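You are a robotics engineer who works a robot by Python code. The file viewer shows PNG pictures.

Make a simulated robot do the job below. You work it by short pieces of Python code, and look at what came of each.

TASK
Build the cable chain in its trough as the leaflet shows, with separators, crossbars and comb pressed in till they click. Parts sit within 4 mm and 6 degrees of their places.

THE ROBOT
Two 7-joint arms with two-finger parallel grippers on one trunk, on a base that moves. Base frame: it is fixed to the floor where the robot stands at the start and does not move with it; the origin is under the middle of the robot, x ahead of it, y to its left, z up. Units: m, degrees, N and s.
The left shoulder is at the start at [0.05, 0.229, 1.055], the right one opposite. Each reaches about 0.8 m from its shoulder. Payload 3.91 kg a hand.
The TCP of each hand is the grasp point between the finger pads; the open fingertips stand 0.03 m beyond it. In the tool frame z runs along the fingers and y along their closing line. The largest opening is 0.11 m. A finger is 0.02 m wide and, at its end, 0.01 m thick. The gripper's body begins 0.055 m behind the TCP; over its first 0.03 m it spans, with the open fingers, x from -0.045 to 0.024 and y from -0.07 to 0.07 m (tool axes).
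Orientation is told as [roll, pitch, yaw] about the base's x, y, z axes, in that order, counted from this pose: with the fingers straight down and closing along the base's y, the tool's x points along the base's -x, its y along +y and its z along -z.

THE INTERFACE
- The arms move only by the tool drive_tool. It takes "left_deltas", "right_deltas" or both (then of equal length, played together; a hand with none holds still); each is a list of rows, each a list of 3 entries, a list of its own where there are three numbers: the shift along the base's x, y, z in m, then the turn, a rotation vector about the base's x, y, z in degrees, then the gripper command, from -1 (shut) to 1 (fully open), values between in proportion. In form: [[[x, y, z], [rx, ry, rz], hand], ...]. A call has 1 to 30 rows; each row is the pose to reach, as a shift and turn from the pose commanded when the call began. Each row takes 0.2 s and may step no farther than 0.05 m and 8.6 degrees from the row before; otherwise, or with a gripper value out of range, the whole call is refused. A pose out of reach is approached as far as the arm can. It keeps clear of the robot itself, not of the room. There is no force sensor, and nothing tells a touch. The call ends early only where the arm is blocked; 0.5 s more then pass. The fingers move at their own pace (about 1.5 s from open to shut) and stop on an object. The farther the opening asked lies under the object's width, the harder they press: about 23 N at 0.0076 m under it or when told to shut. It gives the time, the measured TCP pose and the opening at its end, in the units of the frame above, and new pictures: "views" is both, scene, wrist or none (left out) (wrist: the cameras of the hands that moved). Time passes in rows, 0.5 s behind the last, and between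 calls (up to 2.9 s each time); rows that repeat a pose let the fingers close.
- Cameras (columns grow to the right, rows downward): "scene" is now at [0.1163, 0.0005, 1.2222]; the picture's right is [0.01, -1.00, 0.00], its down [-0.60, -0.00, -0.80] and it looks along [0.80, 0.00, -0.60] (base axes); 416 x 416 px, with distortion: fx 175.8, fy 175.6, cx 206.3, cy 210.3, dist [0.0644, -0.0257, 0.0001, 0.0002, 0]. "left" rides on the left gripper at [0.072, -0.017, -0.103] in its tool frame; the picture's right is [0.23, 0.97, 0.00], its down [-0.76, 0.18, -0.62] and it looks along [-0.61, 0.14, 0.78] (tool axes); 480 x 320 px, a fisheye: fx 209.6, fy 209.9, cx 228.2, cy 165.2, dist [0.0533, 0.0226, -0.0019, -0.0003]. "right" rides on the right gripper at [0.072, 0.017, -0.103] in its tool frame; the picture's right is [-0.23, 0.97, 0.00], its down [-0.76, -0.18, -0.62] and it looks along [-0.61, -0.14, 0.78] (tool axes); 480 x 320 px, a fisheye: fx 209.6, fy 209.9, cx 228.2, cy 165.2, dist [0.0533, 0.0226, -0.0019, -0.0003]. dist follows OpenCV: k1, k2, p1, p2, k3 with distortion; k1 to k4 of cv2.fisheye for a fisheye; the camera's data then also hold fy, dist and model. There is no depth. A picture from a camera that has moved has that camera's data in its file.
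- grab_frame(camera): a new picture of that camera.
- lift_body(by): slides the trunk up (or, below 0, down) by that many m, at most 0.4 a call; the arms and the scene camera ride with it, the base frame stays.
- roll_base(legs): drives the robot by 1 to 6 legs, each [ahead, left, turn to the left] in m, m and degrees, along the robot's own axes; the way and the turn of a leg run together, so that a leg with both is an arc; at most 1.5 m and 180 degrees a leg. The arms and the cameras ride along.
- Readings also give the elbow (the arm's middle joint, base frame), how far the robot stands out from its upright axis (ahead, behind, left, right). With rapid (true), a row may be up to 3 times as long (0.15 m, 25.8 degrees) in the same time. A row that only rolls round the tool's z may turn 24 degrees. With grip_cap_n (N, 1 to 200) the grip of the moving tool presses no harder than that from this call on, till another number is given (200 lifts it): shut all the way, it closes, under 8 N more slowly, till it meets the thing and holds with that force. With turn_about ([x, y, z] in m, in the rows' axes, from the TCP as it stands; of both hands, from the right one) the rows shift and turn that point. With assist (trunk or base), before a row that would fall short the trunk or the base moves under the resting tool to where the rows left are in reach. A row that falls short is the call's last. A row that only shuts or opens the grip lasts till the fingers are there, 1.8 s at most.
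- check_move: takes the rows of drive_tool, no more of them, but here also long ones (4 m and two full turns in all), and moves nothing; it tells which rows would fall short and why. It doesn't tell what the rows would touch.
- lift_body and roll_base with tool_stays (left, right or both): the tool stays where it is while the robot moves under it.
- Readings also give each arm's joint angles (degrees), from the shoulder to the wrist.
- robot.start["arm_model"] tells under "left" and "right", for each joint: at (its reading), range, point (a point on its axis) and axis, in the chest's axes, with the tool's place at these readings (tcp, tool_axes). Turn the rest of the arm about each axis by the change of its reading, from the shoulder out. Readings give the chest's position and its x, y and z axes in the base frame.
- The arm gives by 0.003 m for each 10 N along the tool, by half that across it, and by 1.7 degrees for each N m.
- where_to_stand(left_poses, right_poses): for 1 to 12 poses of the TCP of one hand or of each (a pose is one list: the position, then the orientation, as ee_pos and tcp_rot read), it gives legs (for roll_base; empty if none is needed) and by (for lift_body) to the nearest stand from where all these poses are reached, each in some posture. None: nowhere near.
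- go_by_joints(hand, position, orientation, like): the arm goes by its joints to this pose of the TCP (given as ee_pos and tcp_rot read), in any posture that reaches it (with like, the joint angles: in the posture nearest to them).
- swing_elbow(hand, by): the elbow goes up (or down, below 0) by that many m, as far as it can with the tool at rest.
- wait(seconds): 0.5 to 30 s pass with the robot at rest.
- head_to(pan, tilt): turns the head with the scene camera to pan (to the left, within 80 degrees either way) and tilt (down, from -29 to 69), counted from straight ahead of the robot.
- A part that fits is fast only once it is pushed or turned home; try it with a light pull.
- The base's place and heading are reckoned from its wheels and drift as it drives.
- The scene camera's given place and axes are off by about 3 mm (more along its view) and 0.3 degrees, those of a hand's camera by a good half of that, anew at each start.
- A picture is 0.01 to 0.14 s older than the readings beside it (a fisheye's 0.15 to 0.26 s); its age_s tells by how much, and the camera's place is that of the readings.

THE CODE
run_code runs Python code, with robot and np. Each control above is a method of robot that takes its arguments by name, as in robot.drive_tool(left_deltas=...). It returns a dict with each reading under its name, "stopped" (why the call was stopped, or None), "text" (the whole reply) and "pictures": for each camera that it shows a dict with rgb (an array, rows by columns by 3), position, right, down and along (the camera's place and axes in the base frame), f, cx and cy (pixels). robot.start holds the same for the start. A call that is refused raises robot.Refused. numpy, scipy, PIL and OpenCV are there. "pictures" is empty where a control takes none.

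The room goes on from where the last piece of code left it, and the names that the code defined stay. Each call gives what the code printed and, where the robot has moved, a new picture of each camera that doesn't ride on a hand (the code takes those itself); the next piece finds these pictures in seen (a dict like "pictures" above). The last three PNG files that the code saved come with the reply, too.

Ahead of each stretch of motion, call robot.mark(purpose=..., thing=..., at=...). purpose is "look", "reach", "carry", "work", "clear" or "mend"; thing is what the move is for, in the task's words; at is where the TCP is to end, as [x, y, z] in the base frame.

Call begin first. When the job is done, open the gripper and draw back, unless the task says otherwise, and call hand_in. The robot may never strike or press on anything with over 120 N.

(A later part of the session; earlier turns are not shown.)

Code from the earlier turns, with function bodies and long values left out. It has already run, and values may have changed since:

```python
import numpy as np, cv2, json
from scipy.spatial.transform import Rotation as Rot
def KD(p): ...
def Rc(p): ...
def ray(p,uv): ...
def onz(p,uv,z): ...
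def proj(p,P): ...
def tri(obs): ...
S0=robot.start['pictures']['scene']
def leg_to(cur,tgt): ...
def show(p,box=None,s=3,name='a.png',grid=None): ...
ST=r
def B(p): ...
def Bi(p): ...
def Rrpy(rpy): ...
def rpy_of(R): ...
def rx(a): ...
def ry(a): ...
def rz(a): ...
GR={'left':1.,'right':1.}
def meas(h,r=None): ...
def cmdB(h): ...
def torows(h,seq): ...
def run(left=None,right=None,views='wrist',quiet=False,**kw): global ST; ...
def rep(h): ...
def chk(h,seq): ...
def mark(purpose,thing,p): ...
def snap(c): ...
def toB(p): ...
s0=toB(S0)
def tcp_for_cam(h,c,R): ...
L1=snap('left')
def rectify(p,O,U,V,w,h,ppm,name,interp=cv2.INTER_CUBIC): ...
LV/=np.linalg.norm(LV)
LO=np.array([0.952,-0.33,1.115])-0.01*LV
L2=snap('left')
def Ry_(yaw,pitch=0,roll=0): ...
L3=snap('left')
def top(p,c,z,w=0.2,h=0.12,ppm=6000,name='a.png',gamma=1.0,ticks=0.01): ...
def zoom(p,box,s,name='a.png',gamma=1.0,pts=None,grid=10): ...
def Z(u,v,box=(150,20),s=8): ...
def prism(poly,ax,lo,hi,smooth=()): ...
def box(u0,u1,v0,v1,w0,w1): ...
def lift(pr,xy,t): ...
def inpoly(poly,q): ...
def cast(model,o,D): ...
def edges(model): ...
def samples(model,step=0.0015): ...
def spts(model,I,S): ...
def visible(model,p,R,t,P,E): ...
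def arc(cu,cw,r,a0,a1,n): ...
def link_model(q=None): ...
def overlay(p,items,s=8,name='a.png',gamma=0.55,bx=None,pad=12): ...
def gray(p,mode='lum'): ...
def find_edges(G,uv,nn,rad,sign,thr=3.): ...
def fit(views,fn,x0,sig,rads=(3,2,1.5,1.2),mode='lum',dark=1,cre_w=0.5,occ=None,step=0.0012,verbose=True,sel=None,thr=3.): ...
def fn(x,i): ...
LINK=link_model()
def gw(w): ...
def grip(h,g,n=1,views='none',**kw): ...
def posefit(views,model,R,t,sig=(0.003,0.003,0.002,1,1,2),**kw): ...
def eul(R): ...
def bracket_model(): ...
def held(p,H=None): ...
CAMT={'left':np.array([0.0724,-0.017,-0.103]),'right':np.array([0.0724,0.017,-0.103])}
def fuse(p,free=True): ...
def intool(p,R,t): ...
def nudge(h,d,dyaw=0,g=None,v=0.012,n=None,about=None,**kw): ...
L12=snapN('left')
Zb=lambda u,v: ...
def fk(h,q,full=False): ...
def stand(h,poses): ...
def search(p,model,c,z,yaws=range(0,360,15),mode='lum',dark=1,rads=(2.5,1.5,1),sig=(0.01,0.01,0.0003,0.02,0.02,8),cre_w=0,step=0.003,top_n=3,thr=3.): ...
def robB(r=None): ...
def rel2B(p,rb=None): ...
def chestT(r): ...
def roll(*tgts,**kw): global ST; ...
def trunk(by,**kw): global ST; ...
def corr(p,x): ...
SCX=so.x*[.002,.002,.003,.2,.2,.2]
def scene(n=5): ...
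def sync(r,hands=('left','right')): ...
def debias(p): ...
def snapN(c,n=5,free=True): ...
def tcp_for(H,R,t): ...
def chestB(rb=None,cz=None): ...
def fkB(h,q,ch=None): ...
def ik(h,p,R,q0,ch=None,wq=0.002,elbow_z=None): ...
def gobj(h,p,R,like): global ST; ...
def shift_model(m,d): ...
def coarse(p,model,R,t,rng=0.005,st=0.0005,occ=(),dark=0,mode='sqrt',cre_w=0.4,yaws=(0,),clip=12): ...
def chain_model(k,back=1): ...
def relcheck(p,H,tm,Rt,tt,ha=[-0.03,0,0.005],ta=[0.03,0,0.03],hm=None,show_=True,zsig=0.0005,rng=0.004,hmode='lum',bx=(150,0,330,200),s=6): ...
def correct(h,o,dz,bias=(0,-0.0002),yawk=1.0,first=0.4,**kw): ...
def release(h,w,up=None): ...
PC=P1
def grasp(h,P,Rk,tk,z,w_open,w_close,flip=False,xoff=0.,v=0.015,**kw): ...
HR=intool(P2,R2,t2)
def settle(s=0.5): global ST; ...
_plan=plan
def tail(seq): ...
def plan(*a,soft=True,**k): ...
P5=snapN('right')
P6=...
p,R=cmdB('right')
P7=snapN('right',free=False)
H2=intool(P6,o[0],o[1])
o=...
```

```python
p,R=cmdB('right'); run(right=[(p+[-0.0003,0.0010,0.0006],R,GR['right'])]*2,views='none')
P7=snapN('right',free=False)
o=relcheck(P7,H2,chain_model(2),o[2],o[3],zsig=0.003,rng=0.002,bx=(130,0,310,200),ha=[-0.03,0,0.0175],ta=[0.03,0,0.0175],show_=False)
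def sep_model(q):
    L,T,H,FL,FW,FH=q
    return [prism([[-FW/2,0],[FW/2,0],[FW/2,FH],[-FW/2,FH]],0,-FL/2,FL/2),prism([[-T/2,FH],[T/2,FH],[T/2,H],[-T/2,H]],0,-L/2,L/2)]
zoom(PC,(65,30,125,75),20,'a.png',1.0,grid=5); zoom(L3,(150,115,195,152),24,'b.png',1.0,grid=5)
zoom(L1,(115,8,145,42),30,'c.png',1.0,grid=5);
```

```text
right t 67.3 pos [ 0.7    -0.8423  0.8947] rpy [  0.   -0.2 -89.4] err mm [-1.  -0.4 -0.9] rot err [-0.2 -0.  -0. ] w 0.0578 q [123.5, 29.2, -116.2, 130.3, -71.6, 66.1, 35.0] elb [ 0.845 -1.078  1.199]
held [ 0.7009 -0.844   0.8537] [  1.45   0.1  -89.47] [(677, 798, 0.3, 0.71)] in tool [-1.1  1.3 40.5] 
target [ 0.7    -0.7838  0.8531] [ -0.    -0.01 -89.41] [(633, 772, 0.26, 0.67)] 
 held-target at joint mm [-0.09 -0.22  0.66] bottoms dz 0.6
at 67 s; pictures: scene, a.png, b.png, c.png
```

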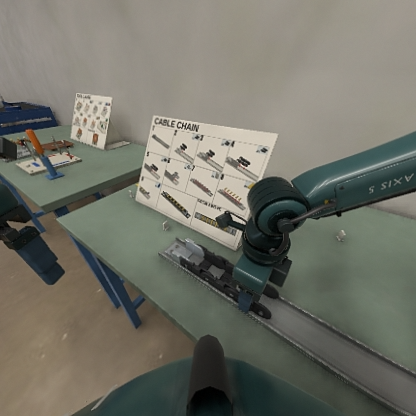

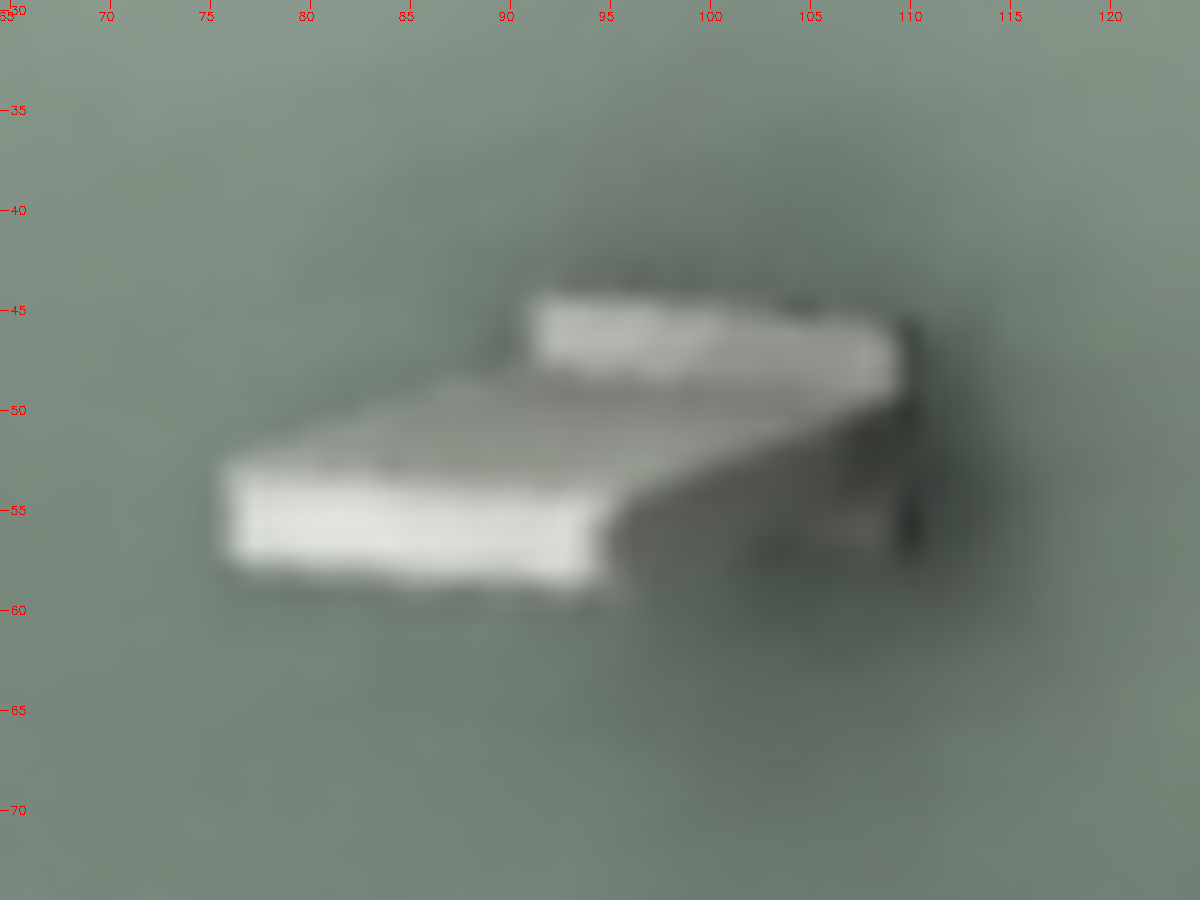

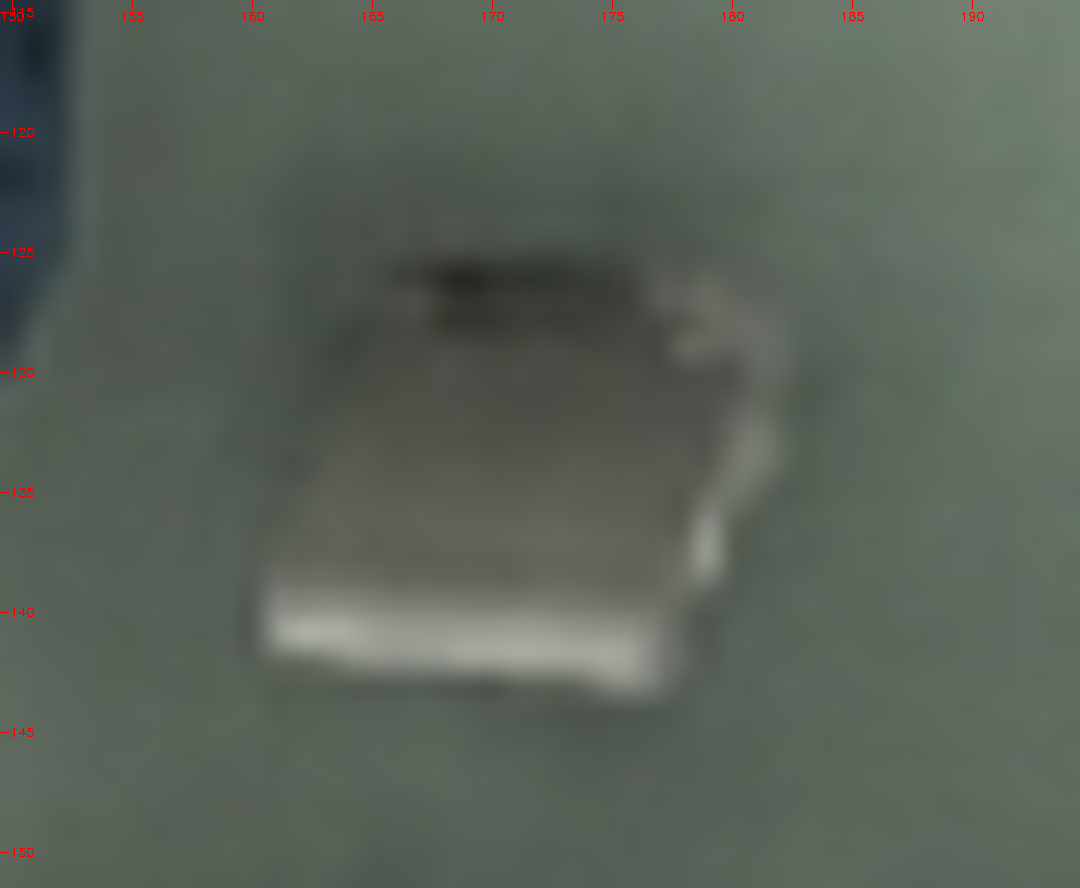

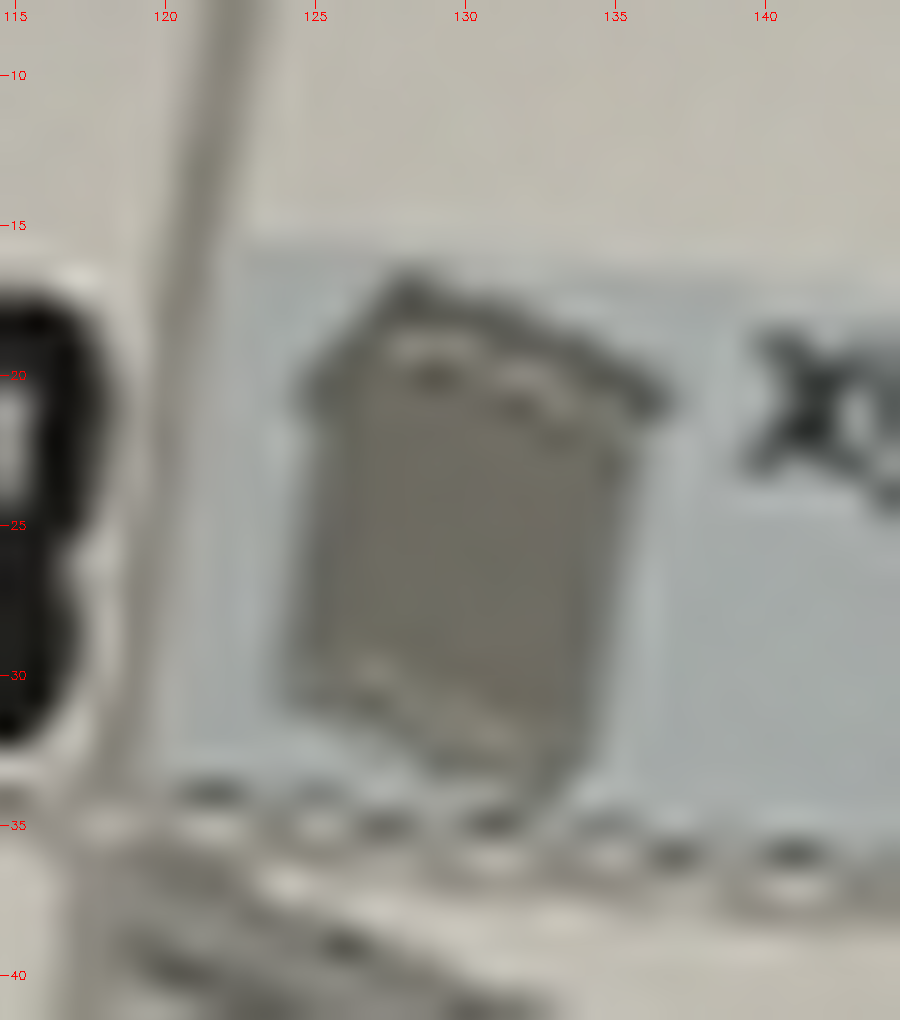

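```python
res=set()
for z in (0.895,1.15):
  for n in (1.08,1.12,1.16,1.19):
    for l in(-0.55,-0.7):
        s=stand('left',[([n,l,z],Ry_(90))])
        if s: print(z,n,l,s[:3])
        else: print(z,n,l,None)
```

```text
0.895 1.08 -0.55 (array([ 0.374, -0.778]), -54.8, -0.1)
0.895 1.08 -0.7 (array([ 0.399, -0.944]), -24.8, 0.0)
0.895 1.12 -0.55 (array([ 0.374, -0.778]), -54.8, -0.1)
0.895 1.12 -0.7 (array([ 0.356, -0.882]), -54.8, 0.0)
0.895 1.16 -0.55 None
0.895 1.16 -0.7 None
0.895 1.19 -0.55 None
0.895 1.19 -0.7 None
1.15 1.08 -0.55 (array([ 0.331, -0.716]), -54.8, 0.2)
1.15 1.08 -0.7 (array([ 0.399, -0.944]), -24.8, 0.1)
1.15 1.12 -0.55 None
1.15 1.12 -0.7 None
1.15 1.16 -0.55 None
1.15 1.16 -0.7 None
1.15 1.19 -0.55 None
1.15 1.19 -0.7 None
at 67 s; pictures: scene
```

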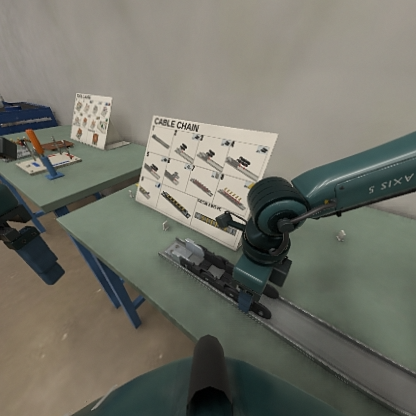

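```python
mark('clear','link 3',[0.69,-0.90,1.0])
p,R=release('right',0.076)
pkr=rel2B([0.27,-0.24,1.0])
seq=plan('right',[(p+[0,0,0.05],R,gw(0.078)),(pkr,Ry_(-100),gw(0.08))],rnd=0.02,v=0.045)
c=chk('right',seq); print(pkr)
run(right=seq,views='none')
Lp=snapN('left'); zoom(Lp,(0,0,480,320),2.5,'a.png',0.7,grid=20)
sc3=scene(); zoom(sc3,(130,200,330,350),6,'b.png',0.7);
```

```text
every row is in reach
[ 0.7583 -0.984   1.    ]
right t 69.8 pos [ 0.7582 -0.9841  1.0012] rpy [  0.1   0.2 -99.8] err mm [-0.1 -0.   1.2] rot err [ 0.2 -0.1  0.2] w 0.08 q [143.3, 66.9, -113.6, 137.6, -57.7, 93.5, 22.5] elb [ 0.805 -1.279  1.16 ]
at 70 s; pictures: scene, a.png, b.png
```

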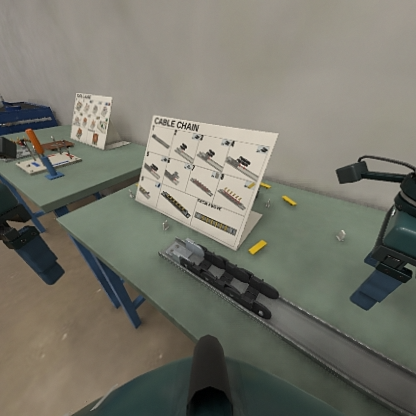

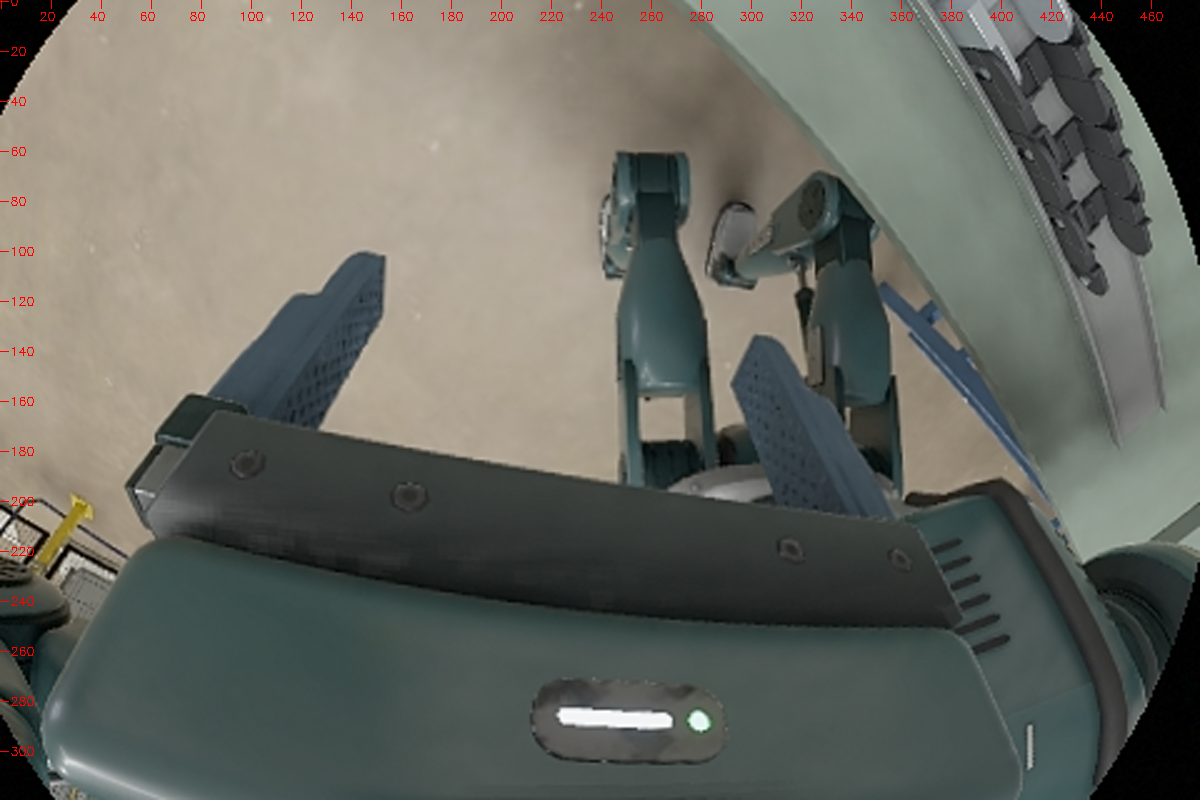

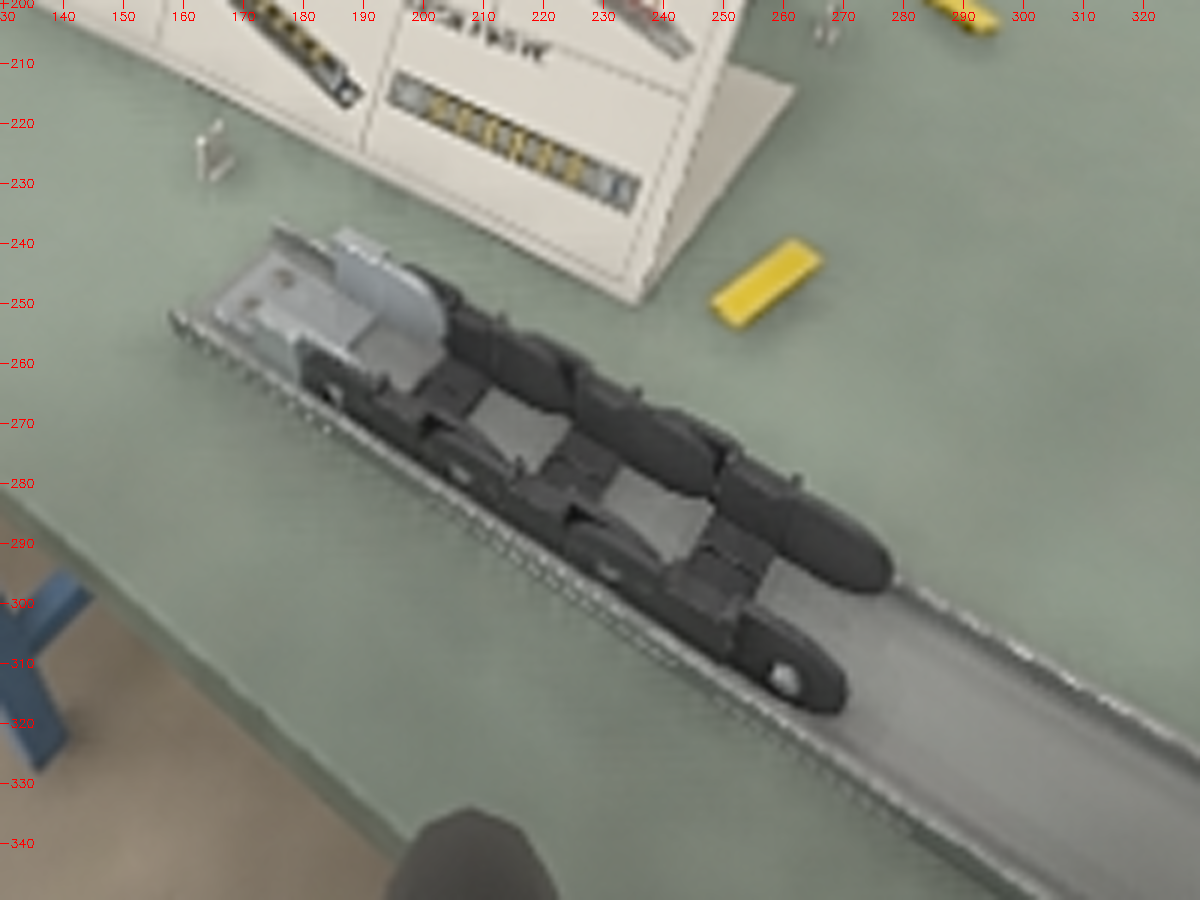

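```python
mark('reach','link 4',[1.08,-0.66,0.895])
r=trunk(0.226); settle()
Lq=snapN('left'); zoom(Lq,(180,0,480,260),4,'a.png',0.7,grid=20)
sc4=scene(); zoom(sc4,(120,130,380,330),5,'b.png',0.8,grid=20);
print(Lq['position'],Lp['position'],robB(),ST['stands out'])
```

```text
resync left [ 0.0002  0.0006 -0.0381]
resync right [ 0.0007 -0.     -0.0384]
stopped the arm was blocked (the scanner: something stands in the trunk's way); the commanded pose is now the measured one t 74.0 chest z 1.0547 1.2392 [-0.462, 0.041]
[ 0.5272 -0.5319  1.3207] [ 0.5267 -0.5319  1.133 ] [ 0.3993 -0.9436 35.2   ] [0.368, 0.295, 0.58, 0.569]
at 75 s; pictures: scene, a.png, b.png
```

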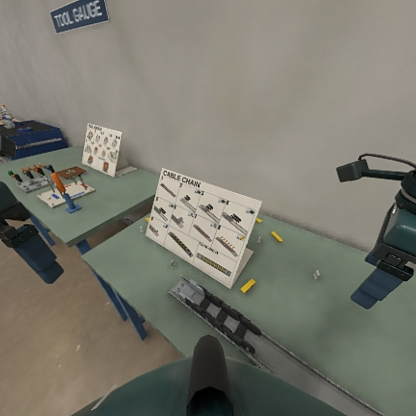

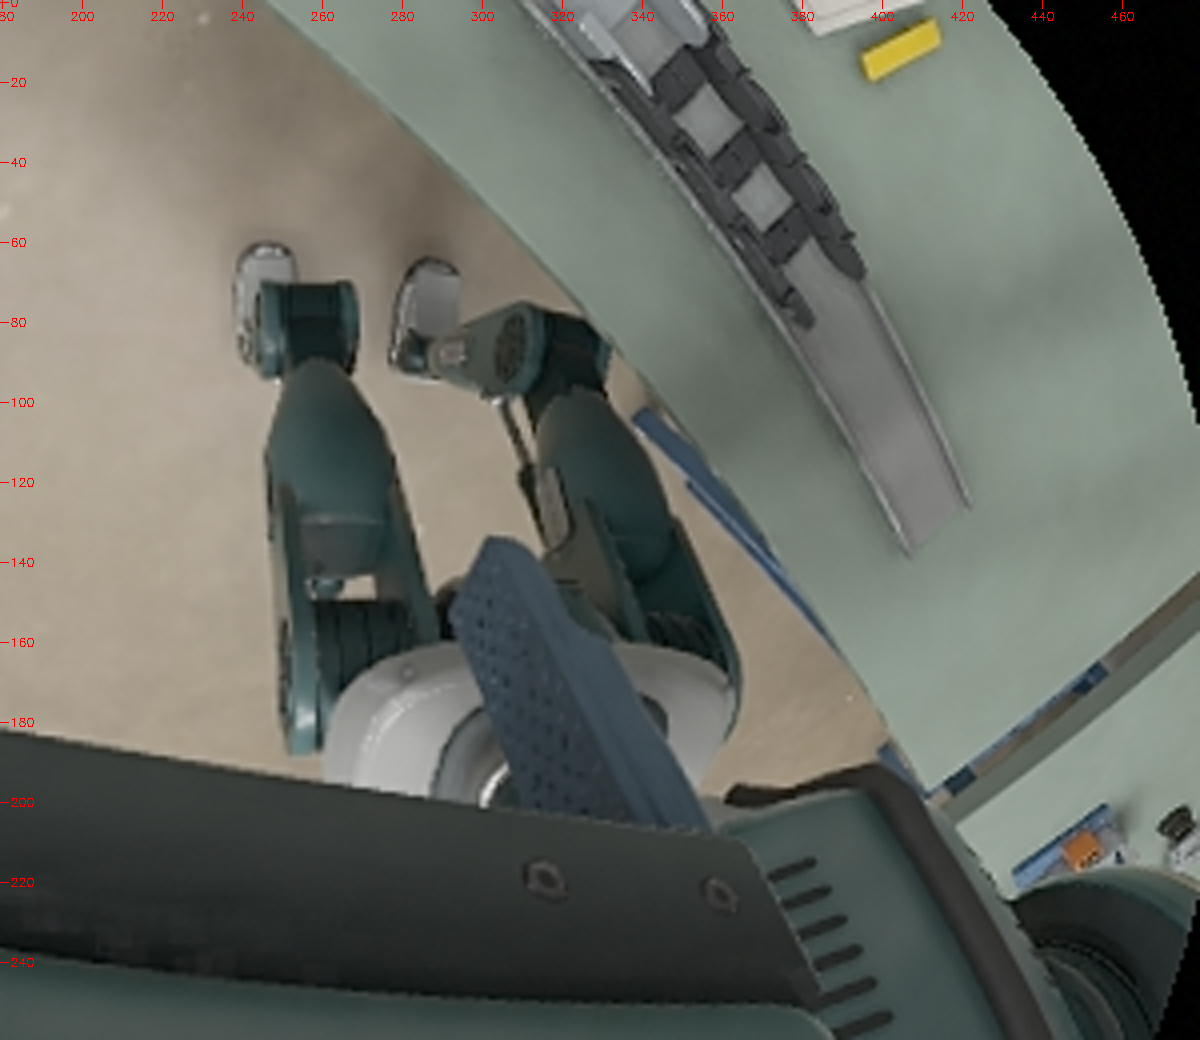

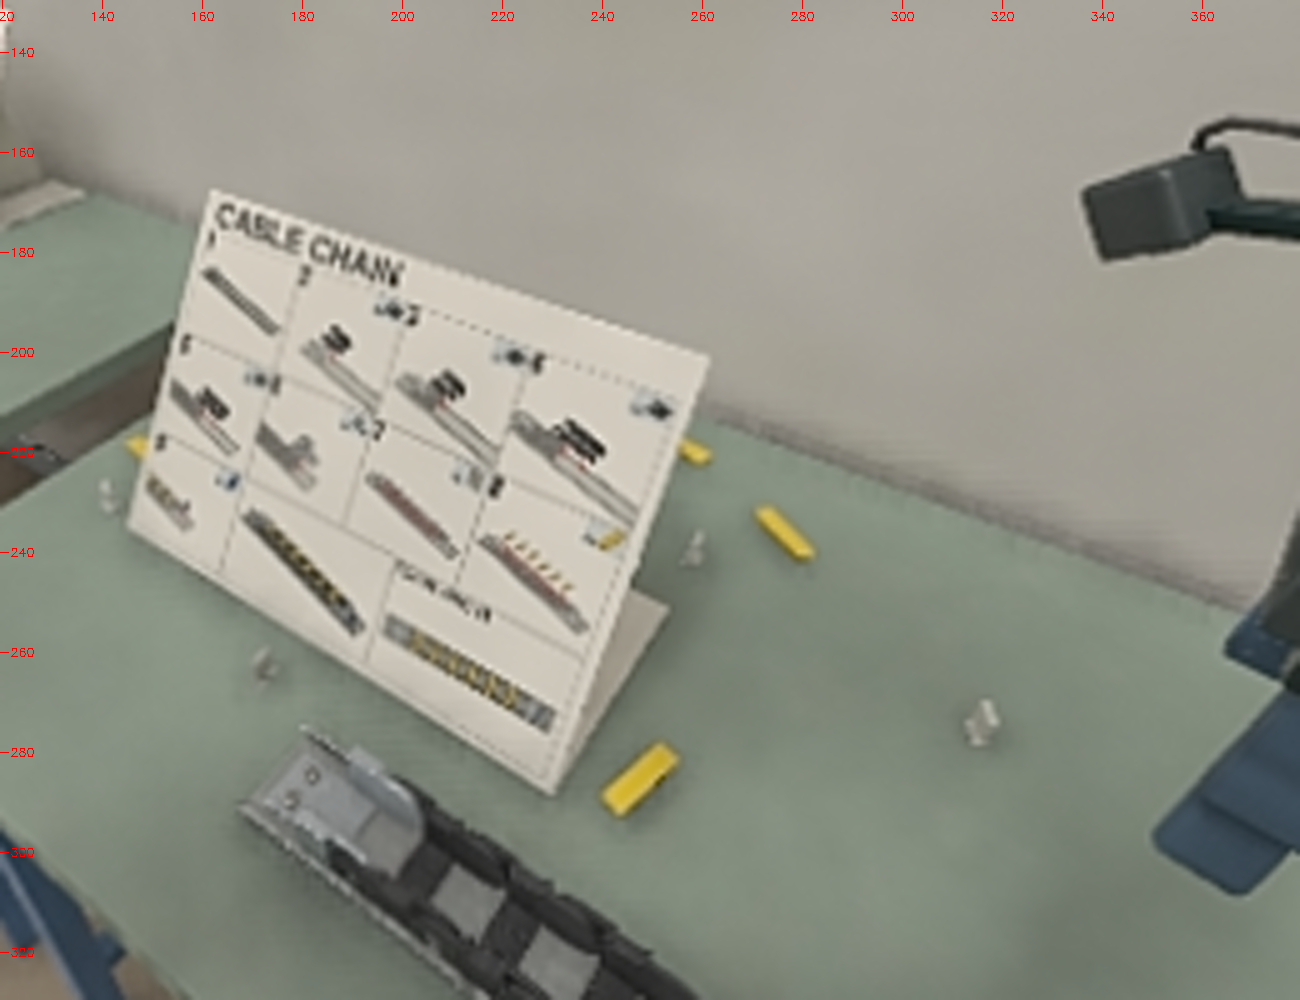

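```python
for z in (0.895,1.1):
  for n in (1.0,1.05,1.09,1.13):
    for l in(-0.5,-0.65):
        s=stand('left',[([n,l,z],Ry_(90)),([0.70,-0.95,0.9],Ry_(270))])
        print(z,n,l,s[:3] if s else None)
# leg features seen in the left camera before and after the lift
for nm,p,uv,y in [('kneeL',Lq,(256,72),0.11),('kneeL low',Lp,(261,62),0.11),('toeL',Lq,(246,60),None)]:
    C,c=chestB(); o=(p['position']-[c[0],c[1],0])@C; d=ray(p,uv)[0]@C
    print(nm,o,d,[ (o+d*(z-o[2])/d[2]).round(3) for z in (0.,0.4,0.5,0.6)])
```

```text
0.895 1.0 -0.5 (array([ 0.374, -0.778]), -24.8, -0.1)
0.895 1.0 -0.65 (array([ 0.399, -0.944]), -24.8, -0.1)
0.895 1.05 -0.5 (array([ 0.392, -0.673]), -24.8, -0.1)
0.895 1.05 -0.65 (array([ 0.399, -0.944]), -24.8, -0.1)
0.895 1.09 -0.5 (array([ 0.392, -0.673]), -24.8, -0.1)
0.895 1.09 -0.65 (array([ 0.399, -0.944]), -24.8, -0.1)
0.895 1.13 -0.5 (array([ 0.349, -0.612]), -54.8, -0.1)
0.895 1.13 -0.65 (array([ 0.374, -0.778]), -54.8, -0.3)
1.1 1.0 -0.5 (array([ 0.392, -0.673]), -24.8, -0.1)
1.1 1.0 -0.65 (array([ 0.399, -0.944]), -24.8, -0.1)
1.1 1.05 -0.5 (array([ 0.331, -0.716]), -54.8, 0.0)
1.1 1.05 -0.65 (array([ 0.399, -0.944]), -24.8, -0.1)
1.1 1.09 -0.5 (array([ 0.331, -0.716]), -54.8, 0.0)
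1.1 1.09 -0.65 (array([ 0.399, -0.944]), -24.8, -0.1)
1.1 1.13 -0.5 (array([ 0.367, -0.507]), -54.8, -0.1)
1.1 1.13 -0.65 None
kneeL [0.3418 0.2626 1.3207] [-0.2243 -0.1412 -0.9642] [array([0.035, 0.069, 0.   ]), array([0.128, 0.128, 0.4  ]), array([0.151, 0.142, 0.5  ]), array([0.174, 0.157, 0.6  ])]
kneeL low [0.3414 0.2629 1.133 ] [-0.1772 -0.1605 -0.971 ] [array([0.135, 0.076, 0.   ]), array([0.208, 0.142, 0.4  ]), array([0.226, 0.158, 0.5  ]), array([0.244, 0.175, 0.6  ])]
toeL [0.3418 0.2626 1.3207] [-0.1753 -0.0925 -0.9802] [array([0.106, 0.138, 0.   ]), array([0.177, 0.176, 0.4  ]), array([0.195, 0.185, 0.5  ]), array([0.213, 0.195, 0.6  ])]
at 75 s; pictures: scene
```

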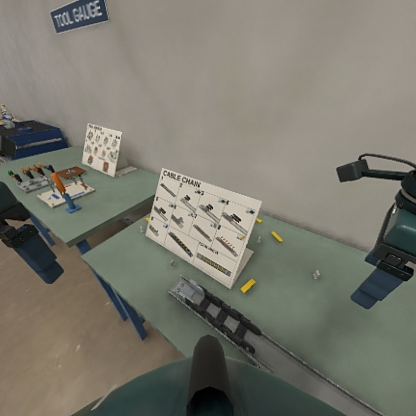

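```python
C,c=chestB()
def ony(p,uv,y):
    o=(p['position']-[c[0],c[1],0])@C; d=ray(p,uv)[0]@C; return (o+d*(y-o[1])/d[1]).round(3)
Zq=lambda u,v:Z(u,v,(180,0),4)
for nm,uv,y in [('L hip plate end',(298,750),0.165),('L hip axis',(290,670),0.17),('L plate low',(283,485),0.165),('L shell top',(345,520),0.115),('L shell low',(320,365),0.115),('L knee front',(312,283),0.115),('R shell top',(650,540),-0.115),('R shell low',(580,390),-0.115),('R knee',(560,312),-0.115),('R plate low',(675,517),-0.165),('R hip',(738,680),-0.165),('chest bottom',(730,795),0),('chest front',(880,770),0)]:
    X=ony(Lq,Zq(*uv),y); print(nm,X,'n',(C@X+[c[0],c[1],0])[0].round(3))
# underside of the bench in the start picture
zoom(S0,(190,185,270,260),14,'a.png',0.6);
```

```text
L hip plate end [-0.082  0.165  0.889] n 0.237
L hip axis [-0.05   0.17   0.836] n 0.26
L plate low [0.009 0.165 0.648] n 0.312
L shell top [0.003 0.115 0.695] n 0.335
L shell low [0.066 0.115 0.472] n 0.387
L knee front [0.126 0.115 0.354] n 0.436
R shell top [ 0.056 -0.115  0.788] n 0.511
R shell low [ 0.109 -0.115  0.599] n 0.555
R knee [ 0.161 -0.115  0.514] n 0.597
R plate low [ 0.055 -0.165  0.74 ] n 0.539
R hip [ 0.003 -0.165  0.895] n 0.497
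chest bottom [0.091 0.    1.092] n 0.474
chest front [0.166 0.    1.15 ] n 0.535
at 75 s; pictures: a.png
```

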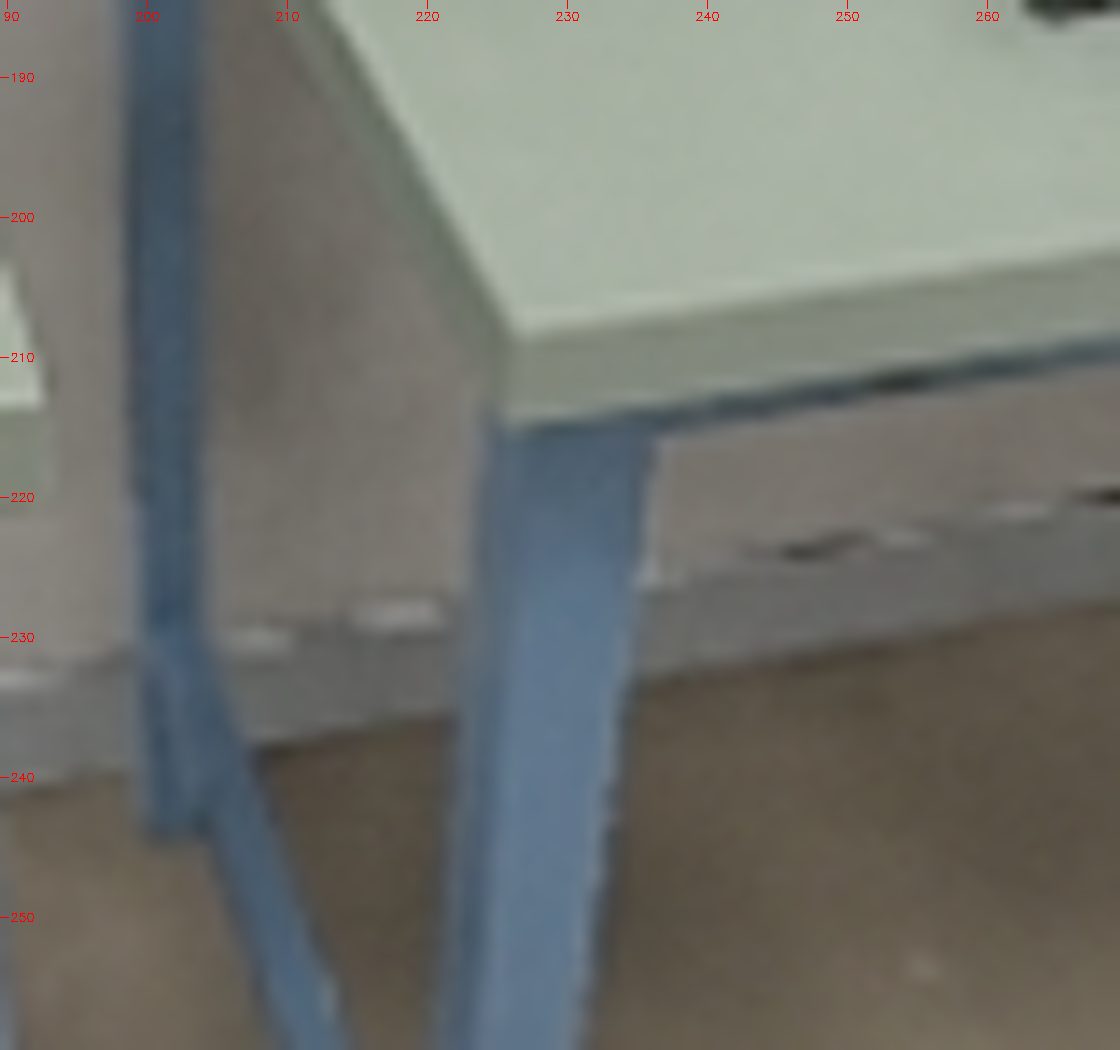

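```python
LF0=np.array([0.799,0,0.849]);LF1=np.array([0.940,0,1.115]);LFl=(-0.766,-0.338)
def d_leaf(P):
    P=np.atleast_2d(P); e=(LF1-LF0);L=np.linalg.norm(e);e=e/L
    s=np.clip((P-LF0)@e,0,L); Q=LF0+s[:,None]*e; Q[:,1]=np.clip(P[:,1],*LFl)
    d=np.linalg.norm(P-Q,axis=1)-0.003
    # prop behind it: a plate in the middle, taken as reaching the foot's rear edge
    Q2=np.c_[np.clip(P[:,0],0.80,0.99),np.clip(P[:,1],*LFl),np.full(len(P),0.851)]
    return np.minimum(d,np.linalg.norm(P-Q2,axis=1))
def spheres(h,p,R,pts=None,w=0.08):
    S=[];N=[]
    if pts is not None:
        for s in np.linspace(0.2,0.85,5): S.append([*(pts[1]+s*(pts[3]-pts[1])),0.06]);N.append('upper')
        S.append([*pts[3],0.07]);N.append('elbow')
        for s in np.linspace(0.15,0.9,9): S.append([*(pts[3]+s*(pts[5]-pts[3])),0.048]);N.append('fore')
    loc=[([0,0,-0.19],0.055,'wrist'),([0,0,-0.15],0.045,'wrist'),([0,0,-0.12],0.042,'wrist')]
    for x in(-0.025,0.005):
        for y in(-0.04,0,0.04):
            for z in(-0.072,-0.10): loc.append(([x,y,z],0.024,'body'))
    for sg in(1,-1):
        loc.append(([0,sg*(w/2+0.008),-0.06],0.014,'slider'))
        for z in(-0.035,-0.01,0.018): loc.append(([0,sg*(w/2+0.007),z],0.012,'finger'))
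    cy=CAMT[h][1]; loc+=[([0.083,cy*1.1,-0.117],0.028,'cam'),([0.05,cy*0.6,-0.125],0.02,'cam')]
    for q,r,nm in loc: S.append([*(p+R@np.array(q)),r]);N.append(nm)
    return np.array(S),N
WALL=1.245
def clear(h,p,R,pts=None,w=0.08):
    S,N=spheres(h,p,R,pts,w); d=d_leaf(S[:,:3])-S[:,3]; dw=WALL-S[:,0]-S[:,3]
    i=d.argmin();j=dw.argmin(); return d[i],N[i],dw[j],N[j]
def fam(h,p,R,q0,ch):
    out=[];q=np.array(q0,float)
    for ez in np.arange(ch[1][2]-0.12,ch[1][2]+0.22,0.03):
        q2,e=ik(h,np.array(p),R,q,ch,elbow_z=ez)
        if e<1.5:
            q=q2;a,Ra,pts,_=fkB(h,q,ch);c=clear(h,a,Ra,pts); out.append((c[0],c[1],q,pts[3],c[2]))
    return out
for rb in ([0.41,-0.72,-40],[0.44,-0.76,-22],[0.39,-0.66,-60]):
    ch=chestB(rb,1.228); print('stand',rb,'shoulder',(ch[0]@[0.05,0.229,0]+ch[1]).round(3))
    for tg,tilt in (([1.08,-0.66],0),([1.087,-0.42],0),([1.03,-0.55],0),([1.15,-0.55],0),([1.15,-0.55],20),([1.185,-0.453],25),([1.167,-0.295],30)):
        sh=ch[0]@[0.05,0.229,0]+ch[1]; az=np.degrees(np.arctan2(tg[1]-sh[1],tg[0]-sh[0]))
        R=rz(az)@ry(-tilt)@rz(-az)@Ry_(120); f=fam('left',[tg[0],tg[1],0.895],R,[100,40,-100,70,-80,90,0],ch)
        if not f: print('  ',tg,tilt,'no');continue
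        b=max(f,key=lambda a:a[0]); print('  ',tg,tilt,'best clr',round(b[0],3),b[1],b[2].round(0),b[3].round(2),'| by elbow z',[(float(a[3][2].round(2)),float(round(a[0],3))) for a in f[::2]])
```

```text
stand [0.41, -0.72, -40] shoulder [ 0.596 -0.577  1.228]
   [1.08, -0.66] 0 best clr 0.024 fore [ 106.   56. -147.   74.  -65.   52.  -15.] [ 0.9  -0.5   1.26] | by elbow z [(1.11, -0.051), (1.17, -0.026), (1.23, 0.009), (1.26, 0.024), (1.26, 0.024), (1.26, 0.024)]
   [1.087, -0.42] 0 best clr -0.006 fore [ 113.   84. -147.   65.  -72.   60.  -45.] [ 0.83 -0.37  1.23] | by elbow z [(1.11, -0.04), (1.17, -0.035), (1.23, -0.007), (1.23, -0.006), (1.23, -0.006), (1.23, -0.006)]
   [1.03, -0.55] 0 best clr -0.019 fore [ 116.   82. -147.   90.  -86.   59.  -14.] [ 0.84 -0.38  1.24] | by elbow z [(1.11, -0.042), (1.17, -0.044), (1.23, -0.023), (1.24, -0.019), (1.24, -0.019), (1.24, -0.019)]
   [1.15, -0.55] 0 best clr 0.029 fore [  97.   58. -147.   48.  -48.   58.  -44.] [ 0.89 -0.49  1.23] | by elbow z [(1.11, -0.049), (1.17, -0.018), (1.23, 0.025), (1.23, 0.029), (1.23, 0.029), (1.23, 0.029)]
   [1.15, -0.55] 20 best clr 0.008 fore [ 107.   70. -147.   73.  -88.   39.  -13.] [ 0.87 -0.43  1.25] | by elbow z [(1.11, -0.043), (1.17, -0.036), (1.23, -0.001), (1.25, 0.008), (1.25, 0.008), (1.25, 0.008)]
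   [1.185, -0.453] 25 best clr 0.003 fore [ 103.   73. -147.   61.  -82.   34.  -29.] [ 0.86 -0.42  1.23] | by elbow z [(1.11, -0.039), (1.17, -0.036), (1.23, -0.001), (1.23, 0.003), (1.23, 0.003), (1.23, 0.003)]
   [1.167, -0.295] 30 best clr -0.021 fore [  99.   84. -147.   51.  -77.   29.  -47.] [ 0.83 -0.37  1.22] | by elbow z [(1.11, -0.041), (1.17, -0.041), (1.22, -0.021), (1.22, -0.021), (1.22, -0.021), (1.22, -0.021)]
stand [0.44, -0.76, -22] shoulder [ 0.572 -0.566  1.228]
   [1.08, -0.66] 0 best clr 0.019 fore [ 101.   31. -147.   65.  -53.   51.  -23.] [ 0.88 -0.53  1.26] | by elbow z [(1.11, -0.043), (1.17, -0.028), (1.23, 0.005), (1.26, 0.019), (1.26, 0.019), (1.26, 0.019)]
   [1.087, -0.42] 0 best clr 0.002 fore [ 101.   57. -147.   58.  -54.   55.  -52.] [ 0.83 -0.4   1.25] | by elbow z [(1.11, -0.039), (1.17, -0.036), (1.23, -0.007), (1.25, 0.002), (1.25, 0.002), (1.25, 0.002)]
   [1.03, -0.55] 0 best clr -0.009 fore [ 108.   53. -147.   84.  -71.   50.  -20.] [ 0.84 -0.41  1.27] | by elbow z [(1.11, -0.044), (1.17, -0.047), (1.23, -0.024), (1.27, -0.009), (1.27, -0.009), (1.27, -0.009)]
   [1.15, -0.55] 0 best clr 0.011 fore [  90.   33. -147.   34.  -38.   62.  -51.] [ 0.88 -0.52  1.21] | by elbow z [(1.11, -0.044), (1.17, -0.018), (1.21, 0.01), (1.21, 0.01), (1.21, 0.011), (1.21, 0.011)]
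   [1.15, -0.55] 20 best clr 0.008 fore [ 101.   44. -147.   65.  -72.   34.  -21.] [ 0.86 -0.46  1.25] | by elbow z [(1.11, -0.047), (1.17, -0.038), (1.23, -0.003), (1.25, 0.008), (1.25, 0.008), (1.25, 0.008)]
   [1.185, -0.453] 25 best clr 0.001 fore [  96.   48. -147.   52.  -64.   32.  -38.] [ 0.86 -0.44  1.23] | by elbow z [(1.11, -0.04), (1.17, -0.038), (1.23, -0.002), (1.23, 0.001), (1.23, 0.001), (1.23, 0.001)]
   [1.167, -0.295] 30 best clr -0.024 fore [  91.   58. -147.   42.  -57.   28.  -58.] [ 0.83 -0.39  1.21] | by elbow z [(1.11, -0.041), (1.17, -0.042), (1.21, -0.024), (1.21, -0.024), (1.21, -0.024), (1.21, -0.024)]
stand [0.39, -0.66, -60] shoulder [ 0.613 -0.589  1.228]
   [1.08, -0.66] 0 best clr 0.013 fore [ 117.   86. -147.   80.  -82.   61.   -9.] [ 0.9  -0.47  1.23] | by elbow z [(1.11, -0.046), (1.17, -0.024), (1.23, 0.011), (1.23, 0.013), (1.23, 0.013), (1.23, 0.013)]
   [1.087, -0.42] 0 best clr 0.041 fore [-28. 111. -60.  70.  -0.  38. -80.] [ 0.9  -0.49  1.31] | by elbow z [(1.11, -0.041), (1.17, -0.035), (1.23, -0.006), (1.29, 0.027), (1.31, 0.041), (1.31, 0.041)]
   [1.03, -0.55] 0 best clr 0.014 finger [-39. 126. -45.  95.  -0.  23. -65.] [ 0.9  -0.56  1.35] | by elbow z [(1.11, -0.041), (1.17, -0.043), (1.23, -0.022), (1.29, -0.001), (1.35, 0.014), (1.35, 0.014)]
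   [1.15, -0.55] 0 best clr 0.024 fore [ 111.   87. -147.   56.  -67.   61.  -37.] [ 0.9  -0.46  1.22] | by elbow z [(1.11, -0.049), (1.17, -0.018), (1.22, 0.023), (1.22, 0.023), (1.22, 0.024), (1.22, 0.024)]
   [1.15, -0.55] 20 best clr 0.043 fore [-49. 123. -36.  79.  -0.  12. -64.] [ 0.91 -0.57  1.32] | by elbow z [(1.11, -0.041), (1.17, -0.035), (1.23, 0.0), (1.29, 0.03), (1.32, 0.043), (1.32, 0.043)]
   [1.185, -0.453] 25 best clr 0.042 fore [-47. 112. -41.  67.  -0.  14. -73.] [ 0.91 -0.52  1.29] | by elbow z [(1.11, -0.04), (1.17, -0.034), (1.23, 0.001), (1.29, 0.038), (1.29, 0.042), (1.29, 0.042)]
   [1.167, -0.295] 30 best clr 0.013 fore [-12. 100. -78.  56.  -0.  14. -88.] [ 0.89 -0.44  1.26] | by elbow z [(1.11, -0.042), (1.17, -0.04), (1.23, -0.015), (1.26, 0.012), (1.26, 0.013), (1.26, 0.013)]
at 75 s; pictures: none, as the robot has not moved
```

```python
s0['f32']=s0['rgb'].astype(np.float32); s0c=corr(s0,SCX)
oD=search(s0c,LINK,[1.16,-0.297],0.847,range(0,360,20),top_n=4,sig=(0.015,0.01,0.0003,0.02,0.02,8))
overlay(s0c,[(LINK,oD[0][2],oD[0][3])],s=20,bx=(192,138,242,182),gamma=0.7);
def spheres(h,p,R,pts=None,w=0.08):
    S=[];N=[]
    if pts is not None:
        for s in np.linspace(0.2,0.85,5): S.append([*(pts[1]+s*(pts[3]-pts[1])),0.058]);N.append('upper')
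        S.append([*pts[3],0.07]);N.append('elbow')
        for s in np.linspace(0.15,0.9,11): S.append([*(pts[3]+s*(pts[5]-pts[3])),0.042]);N.append('fore')
    loc=[([0,0,-0.19],0.052,'wrist'),([0,0,-0.15],0.045,'wrist'),([0,0,-0.12],0.042,'wrist')]
    for x in(-0.025,0.005):
        for y in(-0.036,0,0.036):
            for z in(-0.072,-0.10): loc.append(([x,y,z],0.024,'body'))
    for sg in(1,-1):
        loc.append(([0,sg*(w/2+0.006),-0.06],0.014,'slider'))
        for z in(-0.035,-0.01,0.018): loc.append(([0,sg*(w/2+0.007),z],0.012,'finger'))
    cy=CAMT[h][1]; loc+=[([0.083,cy*1.1,-0.117],0.028,'cam'),([0.05,cy*0.6,-0.125],0.02,'cam')]
    for q,r,nm in loc: S.append([*(p+R@np.array(q)),r]);N.append(nm)
    return np.array(S),N
yD=eul(oD[0][2])[2];tD=oD[0][3]
for rb in ([0.39,-0.54,-40],[0.40,-0.53,-35],[0.385,-0.52,-50],[0.41,-0.56,-30]):
  for cz in (1.228,1.18):
    ch=chestB(rb,cz); print('stand',rb,cz,'shoulder',(ch[0]@[0.05,0.229,0]+ch[1]).round(3))
    for tg,R in ((tD,Ry_(0+(yD+90)%180-90,-20)),(tD,Ry_(180+(yD+90)%180-90,20)),([1.087,-0.42],Ry_(120)),([0.70,-0.905],Ry_(270))):
        f=fam('left',[tg[0],tg[1],0.895],R,[100,40,-100,70,-80,90,(rpy_of(R)[2]%360)-150],ch)
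        if not f: print('  ',tg,'no');continue
        b=max(f,key=lambda a:a[0]); print('  ',tg,'best clr',round(b[0],3),b[1],b[2].round(0),'wall',round(b[4],3),'| by elbow z',[(float(a[3][2].round(2)),float(round(a[0],3))) for a in f[:6]])
```

```text
0.96 0.15 [ 1.1554 -0.2925  0.847 ] [-0.   0.  -4.2]
0.96 0.14 [ 1.1551 -0.2926  0.847 ] [-0.   0.  -3.8]
0.92 0.17 [ 1.1561 -0.2926  0.847 ] [-0.   0.  -4.8]
0.66 0.19 [ 1.1644 -0.3086  0.847 ] [ 0.  -0.  74.1]
stand [0.39, -0.54, -40] 1.228 shoulder [ 0.576 -0.397  1.228]
   [ 1.1554 -0.2925  0.847 ] no
   [ 1.1554 -0.2925  0.847 ] best clr 0.045 fore [ 39.  77. -55.  60. -98.  53.  19.] wall 0.022 | by elbow z [(1.11, 0.041), (1.14, 0.044), (1.17, 0.045), (1.2, 0.045), (1.23, 0.044), (1.24, 0.043)]
   [1.087, -0.42] best clr 0.021 fore [ 105.   60. -147.   67.  -61.   54.  -27.] wall 0.072 | by elbow z [(1.11, -0.031), (1.14, -0.033), (1.17, -0.022), (1.2, -0.007), (1.23, 0.009), (1.25, 0.021)]
   [0.7, -0.905] no
stand [0.39, -0.54, -40] 1.18 shoulder [ 0.576 -0.397  1.18 ]
   [ 1.1554 -0.2925  0.847 ] no
   [ 1.1554 -0.2925  0.847 ] best clr 0.05 fore [  27.   78.  -32.   65. -105.   63.   19.] wall 0.022 | by elbow z [(1.06, 0.045), (1.09, 0.049), (1.12, 0.05), (1.15, 0.049), (1.18, 0.047), (1.2, 0.045)]
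   [1.087, -0.42] best clr 0.006 fore [ 113.   63. -147.   71.  -66.   61.  -24.] wall 0.072 | by elbow z [(1.06, -0.028), (1.09, -0.023), (1.12, -0.025), (1.15, -0.025), (1.18, -0.015), (1.21, -0.001)]
   [0.7, -0.905] no
stand [0.4, -0.53, -35] 1.228 shoulder [ 0.572 -0.371  1.228]
   [ 1.1554 -0.2925  0.847 ] no
   [ 1.1554 -0.2925  0.847 ] best clr 0.052 fore [  57.   71.  -73.   60. -100.   53.   23.] wall 0.022 | by elbow z [(1.11, 0.049), (1.14, 0.051), (1.17, 0.052), (1.2, 0.052), (1.23, 0.05), (1.24, 0.049)]
   [1.087, -0.42] best clr 0.023 fore [ 103.   51. -147.   65.  -57.   53.  -26.] wall 0.072 | by elbow z [(1.11, -0.028), (1.14, -0.028), (1.17, -0.019), (1.2, -0.005), (1.23, 0.01), (1.26, 0.023)]
   [0.7, -0.905] no
stand [0.4, -0.53, -35] 1.18 shoulder [ 0.572 -0.371  1.18 ]
   [ 1.1554 -0.2925  0.847 ] no
   [ 1.1554 -0.2925  0.847 ] best clr 0.058 fore [  50.   73.  -55.   65. -106.   63.   23.] wall 0.022 | by elbow z [(1.06, 0.053), (1.09, 0.057), (1.12, 0.058), (1.15, 0.056), (1.18, 0.054), (1.21, 0.051)]
   [1.087, -0.42] best clr 0.011 fore [ 110.   53. -147.   69.  -60.   59.  -24.] wall 0.072 | by elbow z [(1.06, -0.022), (1.09, -0.018), (1.12, -0.02), (1.15, -0.02), (1.18, -0.012), (1.21, 0.0)]
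   [0.7, -0.905] no
stand [0.385, -0.52, -50] 1.228 shoulder [ 0.593 -0.411  1.228]
   [ 1.1554 -0.2925  0.847 ] no
   [ 1.1554 -0.2925  0.847 ] best clr 0.047 fore [ 116.   92. -147.   65.  -85.   43.   21.] wall 0.022 | by elbow z [(1.21, 0.047), (1.21, 0.047), (1.21, 0.047), (1.21, 0.047), (1.22, 0.047), (1.26, 0.046)]
   [1.087, -0.42] best clr 0.018 fore [ 112.   78. -147.   73.  -73.   58.  -22.] wall 0.072 | by elbow z [(1.11, -0.028), (1.14, -0.028), (1.17, -0.019), (1.2, -0.005), (1.23, 0.01), (1.24, 0.018)]
   [0.7, -0.905] no
stand [0.385, -0.52, -50] 1.18 shoulder [ 0.593 -0.411  1.18 ]
   [ 1.1554 -0.2925  0.847 ] best clr 0.038 fore [-36. 116. -33.  69. -19.  25. 172.] wall 0.064 | by elbow z [(1.27, 0.038), (1.27, 0.038), (1.27, 0.038), (1.27, 0.038), (1.27, 0.038), (1.27, 0.038)]
   [ 1.1554 -0.2925  0.847 ] best clr 0.052 fore [ 142.  104. -146.   69. -105.   63.   20.] wall 0.022 | by elbow z [(1.11, 0.052), (1.11, 0.052), (1.12, 0.052), (1.15, 0.051), (1.18, 0.049), (1.21, 0.047)]
   [1.087, -0.42] best clr -0.006 fore [ 123.   82. -147.   77.  -80.   68.  -20.] wall 0.072 | by elbow z [(1.06, -0.022), (1.09, -0.019), (1.12, -0.021), (1.15, -0.021), (1.18, -0.013), (1.19, -0.006)]
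   [0.7, -0.905] no
stand [0.41, -0.56, -30] 1.228 shoulder [ 0.568 -0.387  1.228]
   [ 1.1554 -0.2925  0.847 ] no
   [ 1.1554 -0.2925  0.847 ] best clr 0.045 fore [ 63.  67. -80.  57. -97.  53.  19.] wall 0.022 | by elbow z [(1.11, 0.041), (1.14, 0.044), (1.17, 0.045), (1.2, 0.044), (1.23, 0.043), (1.24, 0.042)]
   [1.087, -0.42] best clr 0.022 fore [ 102.   47. -147.   64.  -55.   53.  -29.] wall 0.072 | by elbow z [(1.11, -0.032), (1.14, -0.034), (1.17, -0.023), (1.2, -0.008), (1.23, 0.009), (1.26, 0.022)]
   [0.7, -0.905] no
stand [0.41, -0.56, -30] 1.18 shoulder [ 0.568 -0.387  1.18 ]
   [ 1.1554 -0.2925  0.847 ] no
   [ 1.1554 -0.2925  0.847 ] best clr 0.051 fore [  58.   69.  -64.   62. -105.   63.   19.] wall 0.022 | by elbow z [(1.06, 0.045), (1.09, 0.049), (1.12, 0.051), (1.15, 0.049), (1.18, 0.047), (1.21, 0.043)]
   [1.087, -0.42] best clr 0.011 fore [ 109.   49. -147.   68.  -58.   58.  -27.] wall 0.072 | by elbow z [(1.06, -0.03), (1.09, -0.024), (1.12, -0.026), (1.15, -0.026), (1.18, -0.016), (1.21, -0.002)]
   [0.7, -0.905] no
at 75 s; pictures: a.png
```

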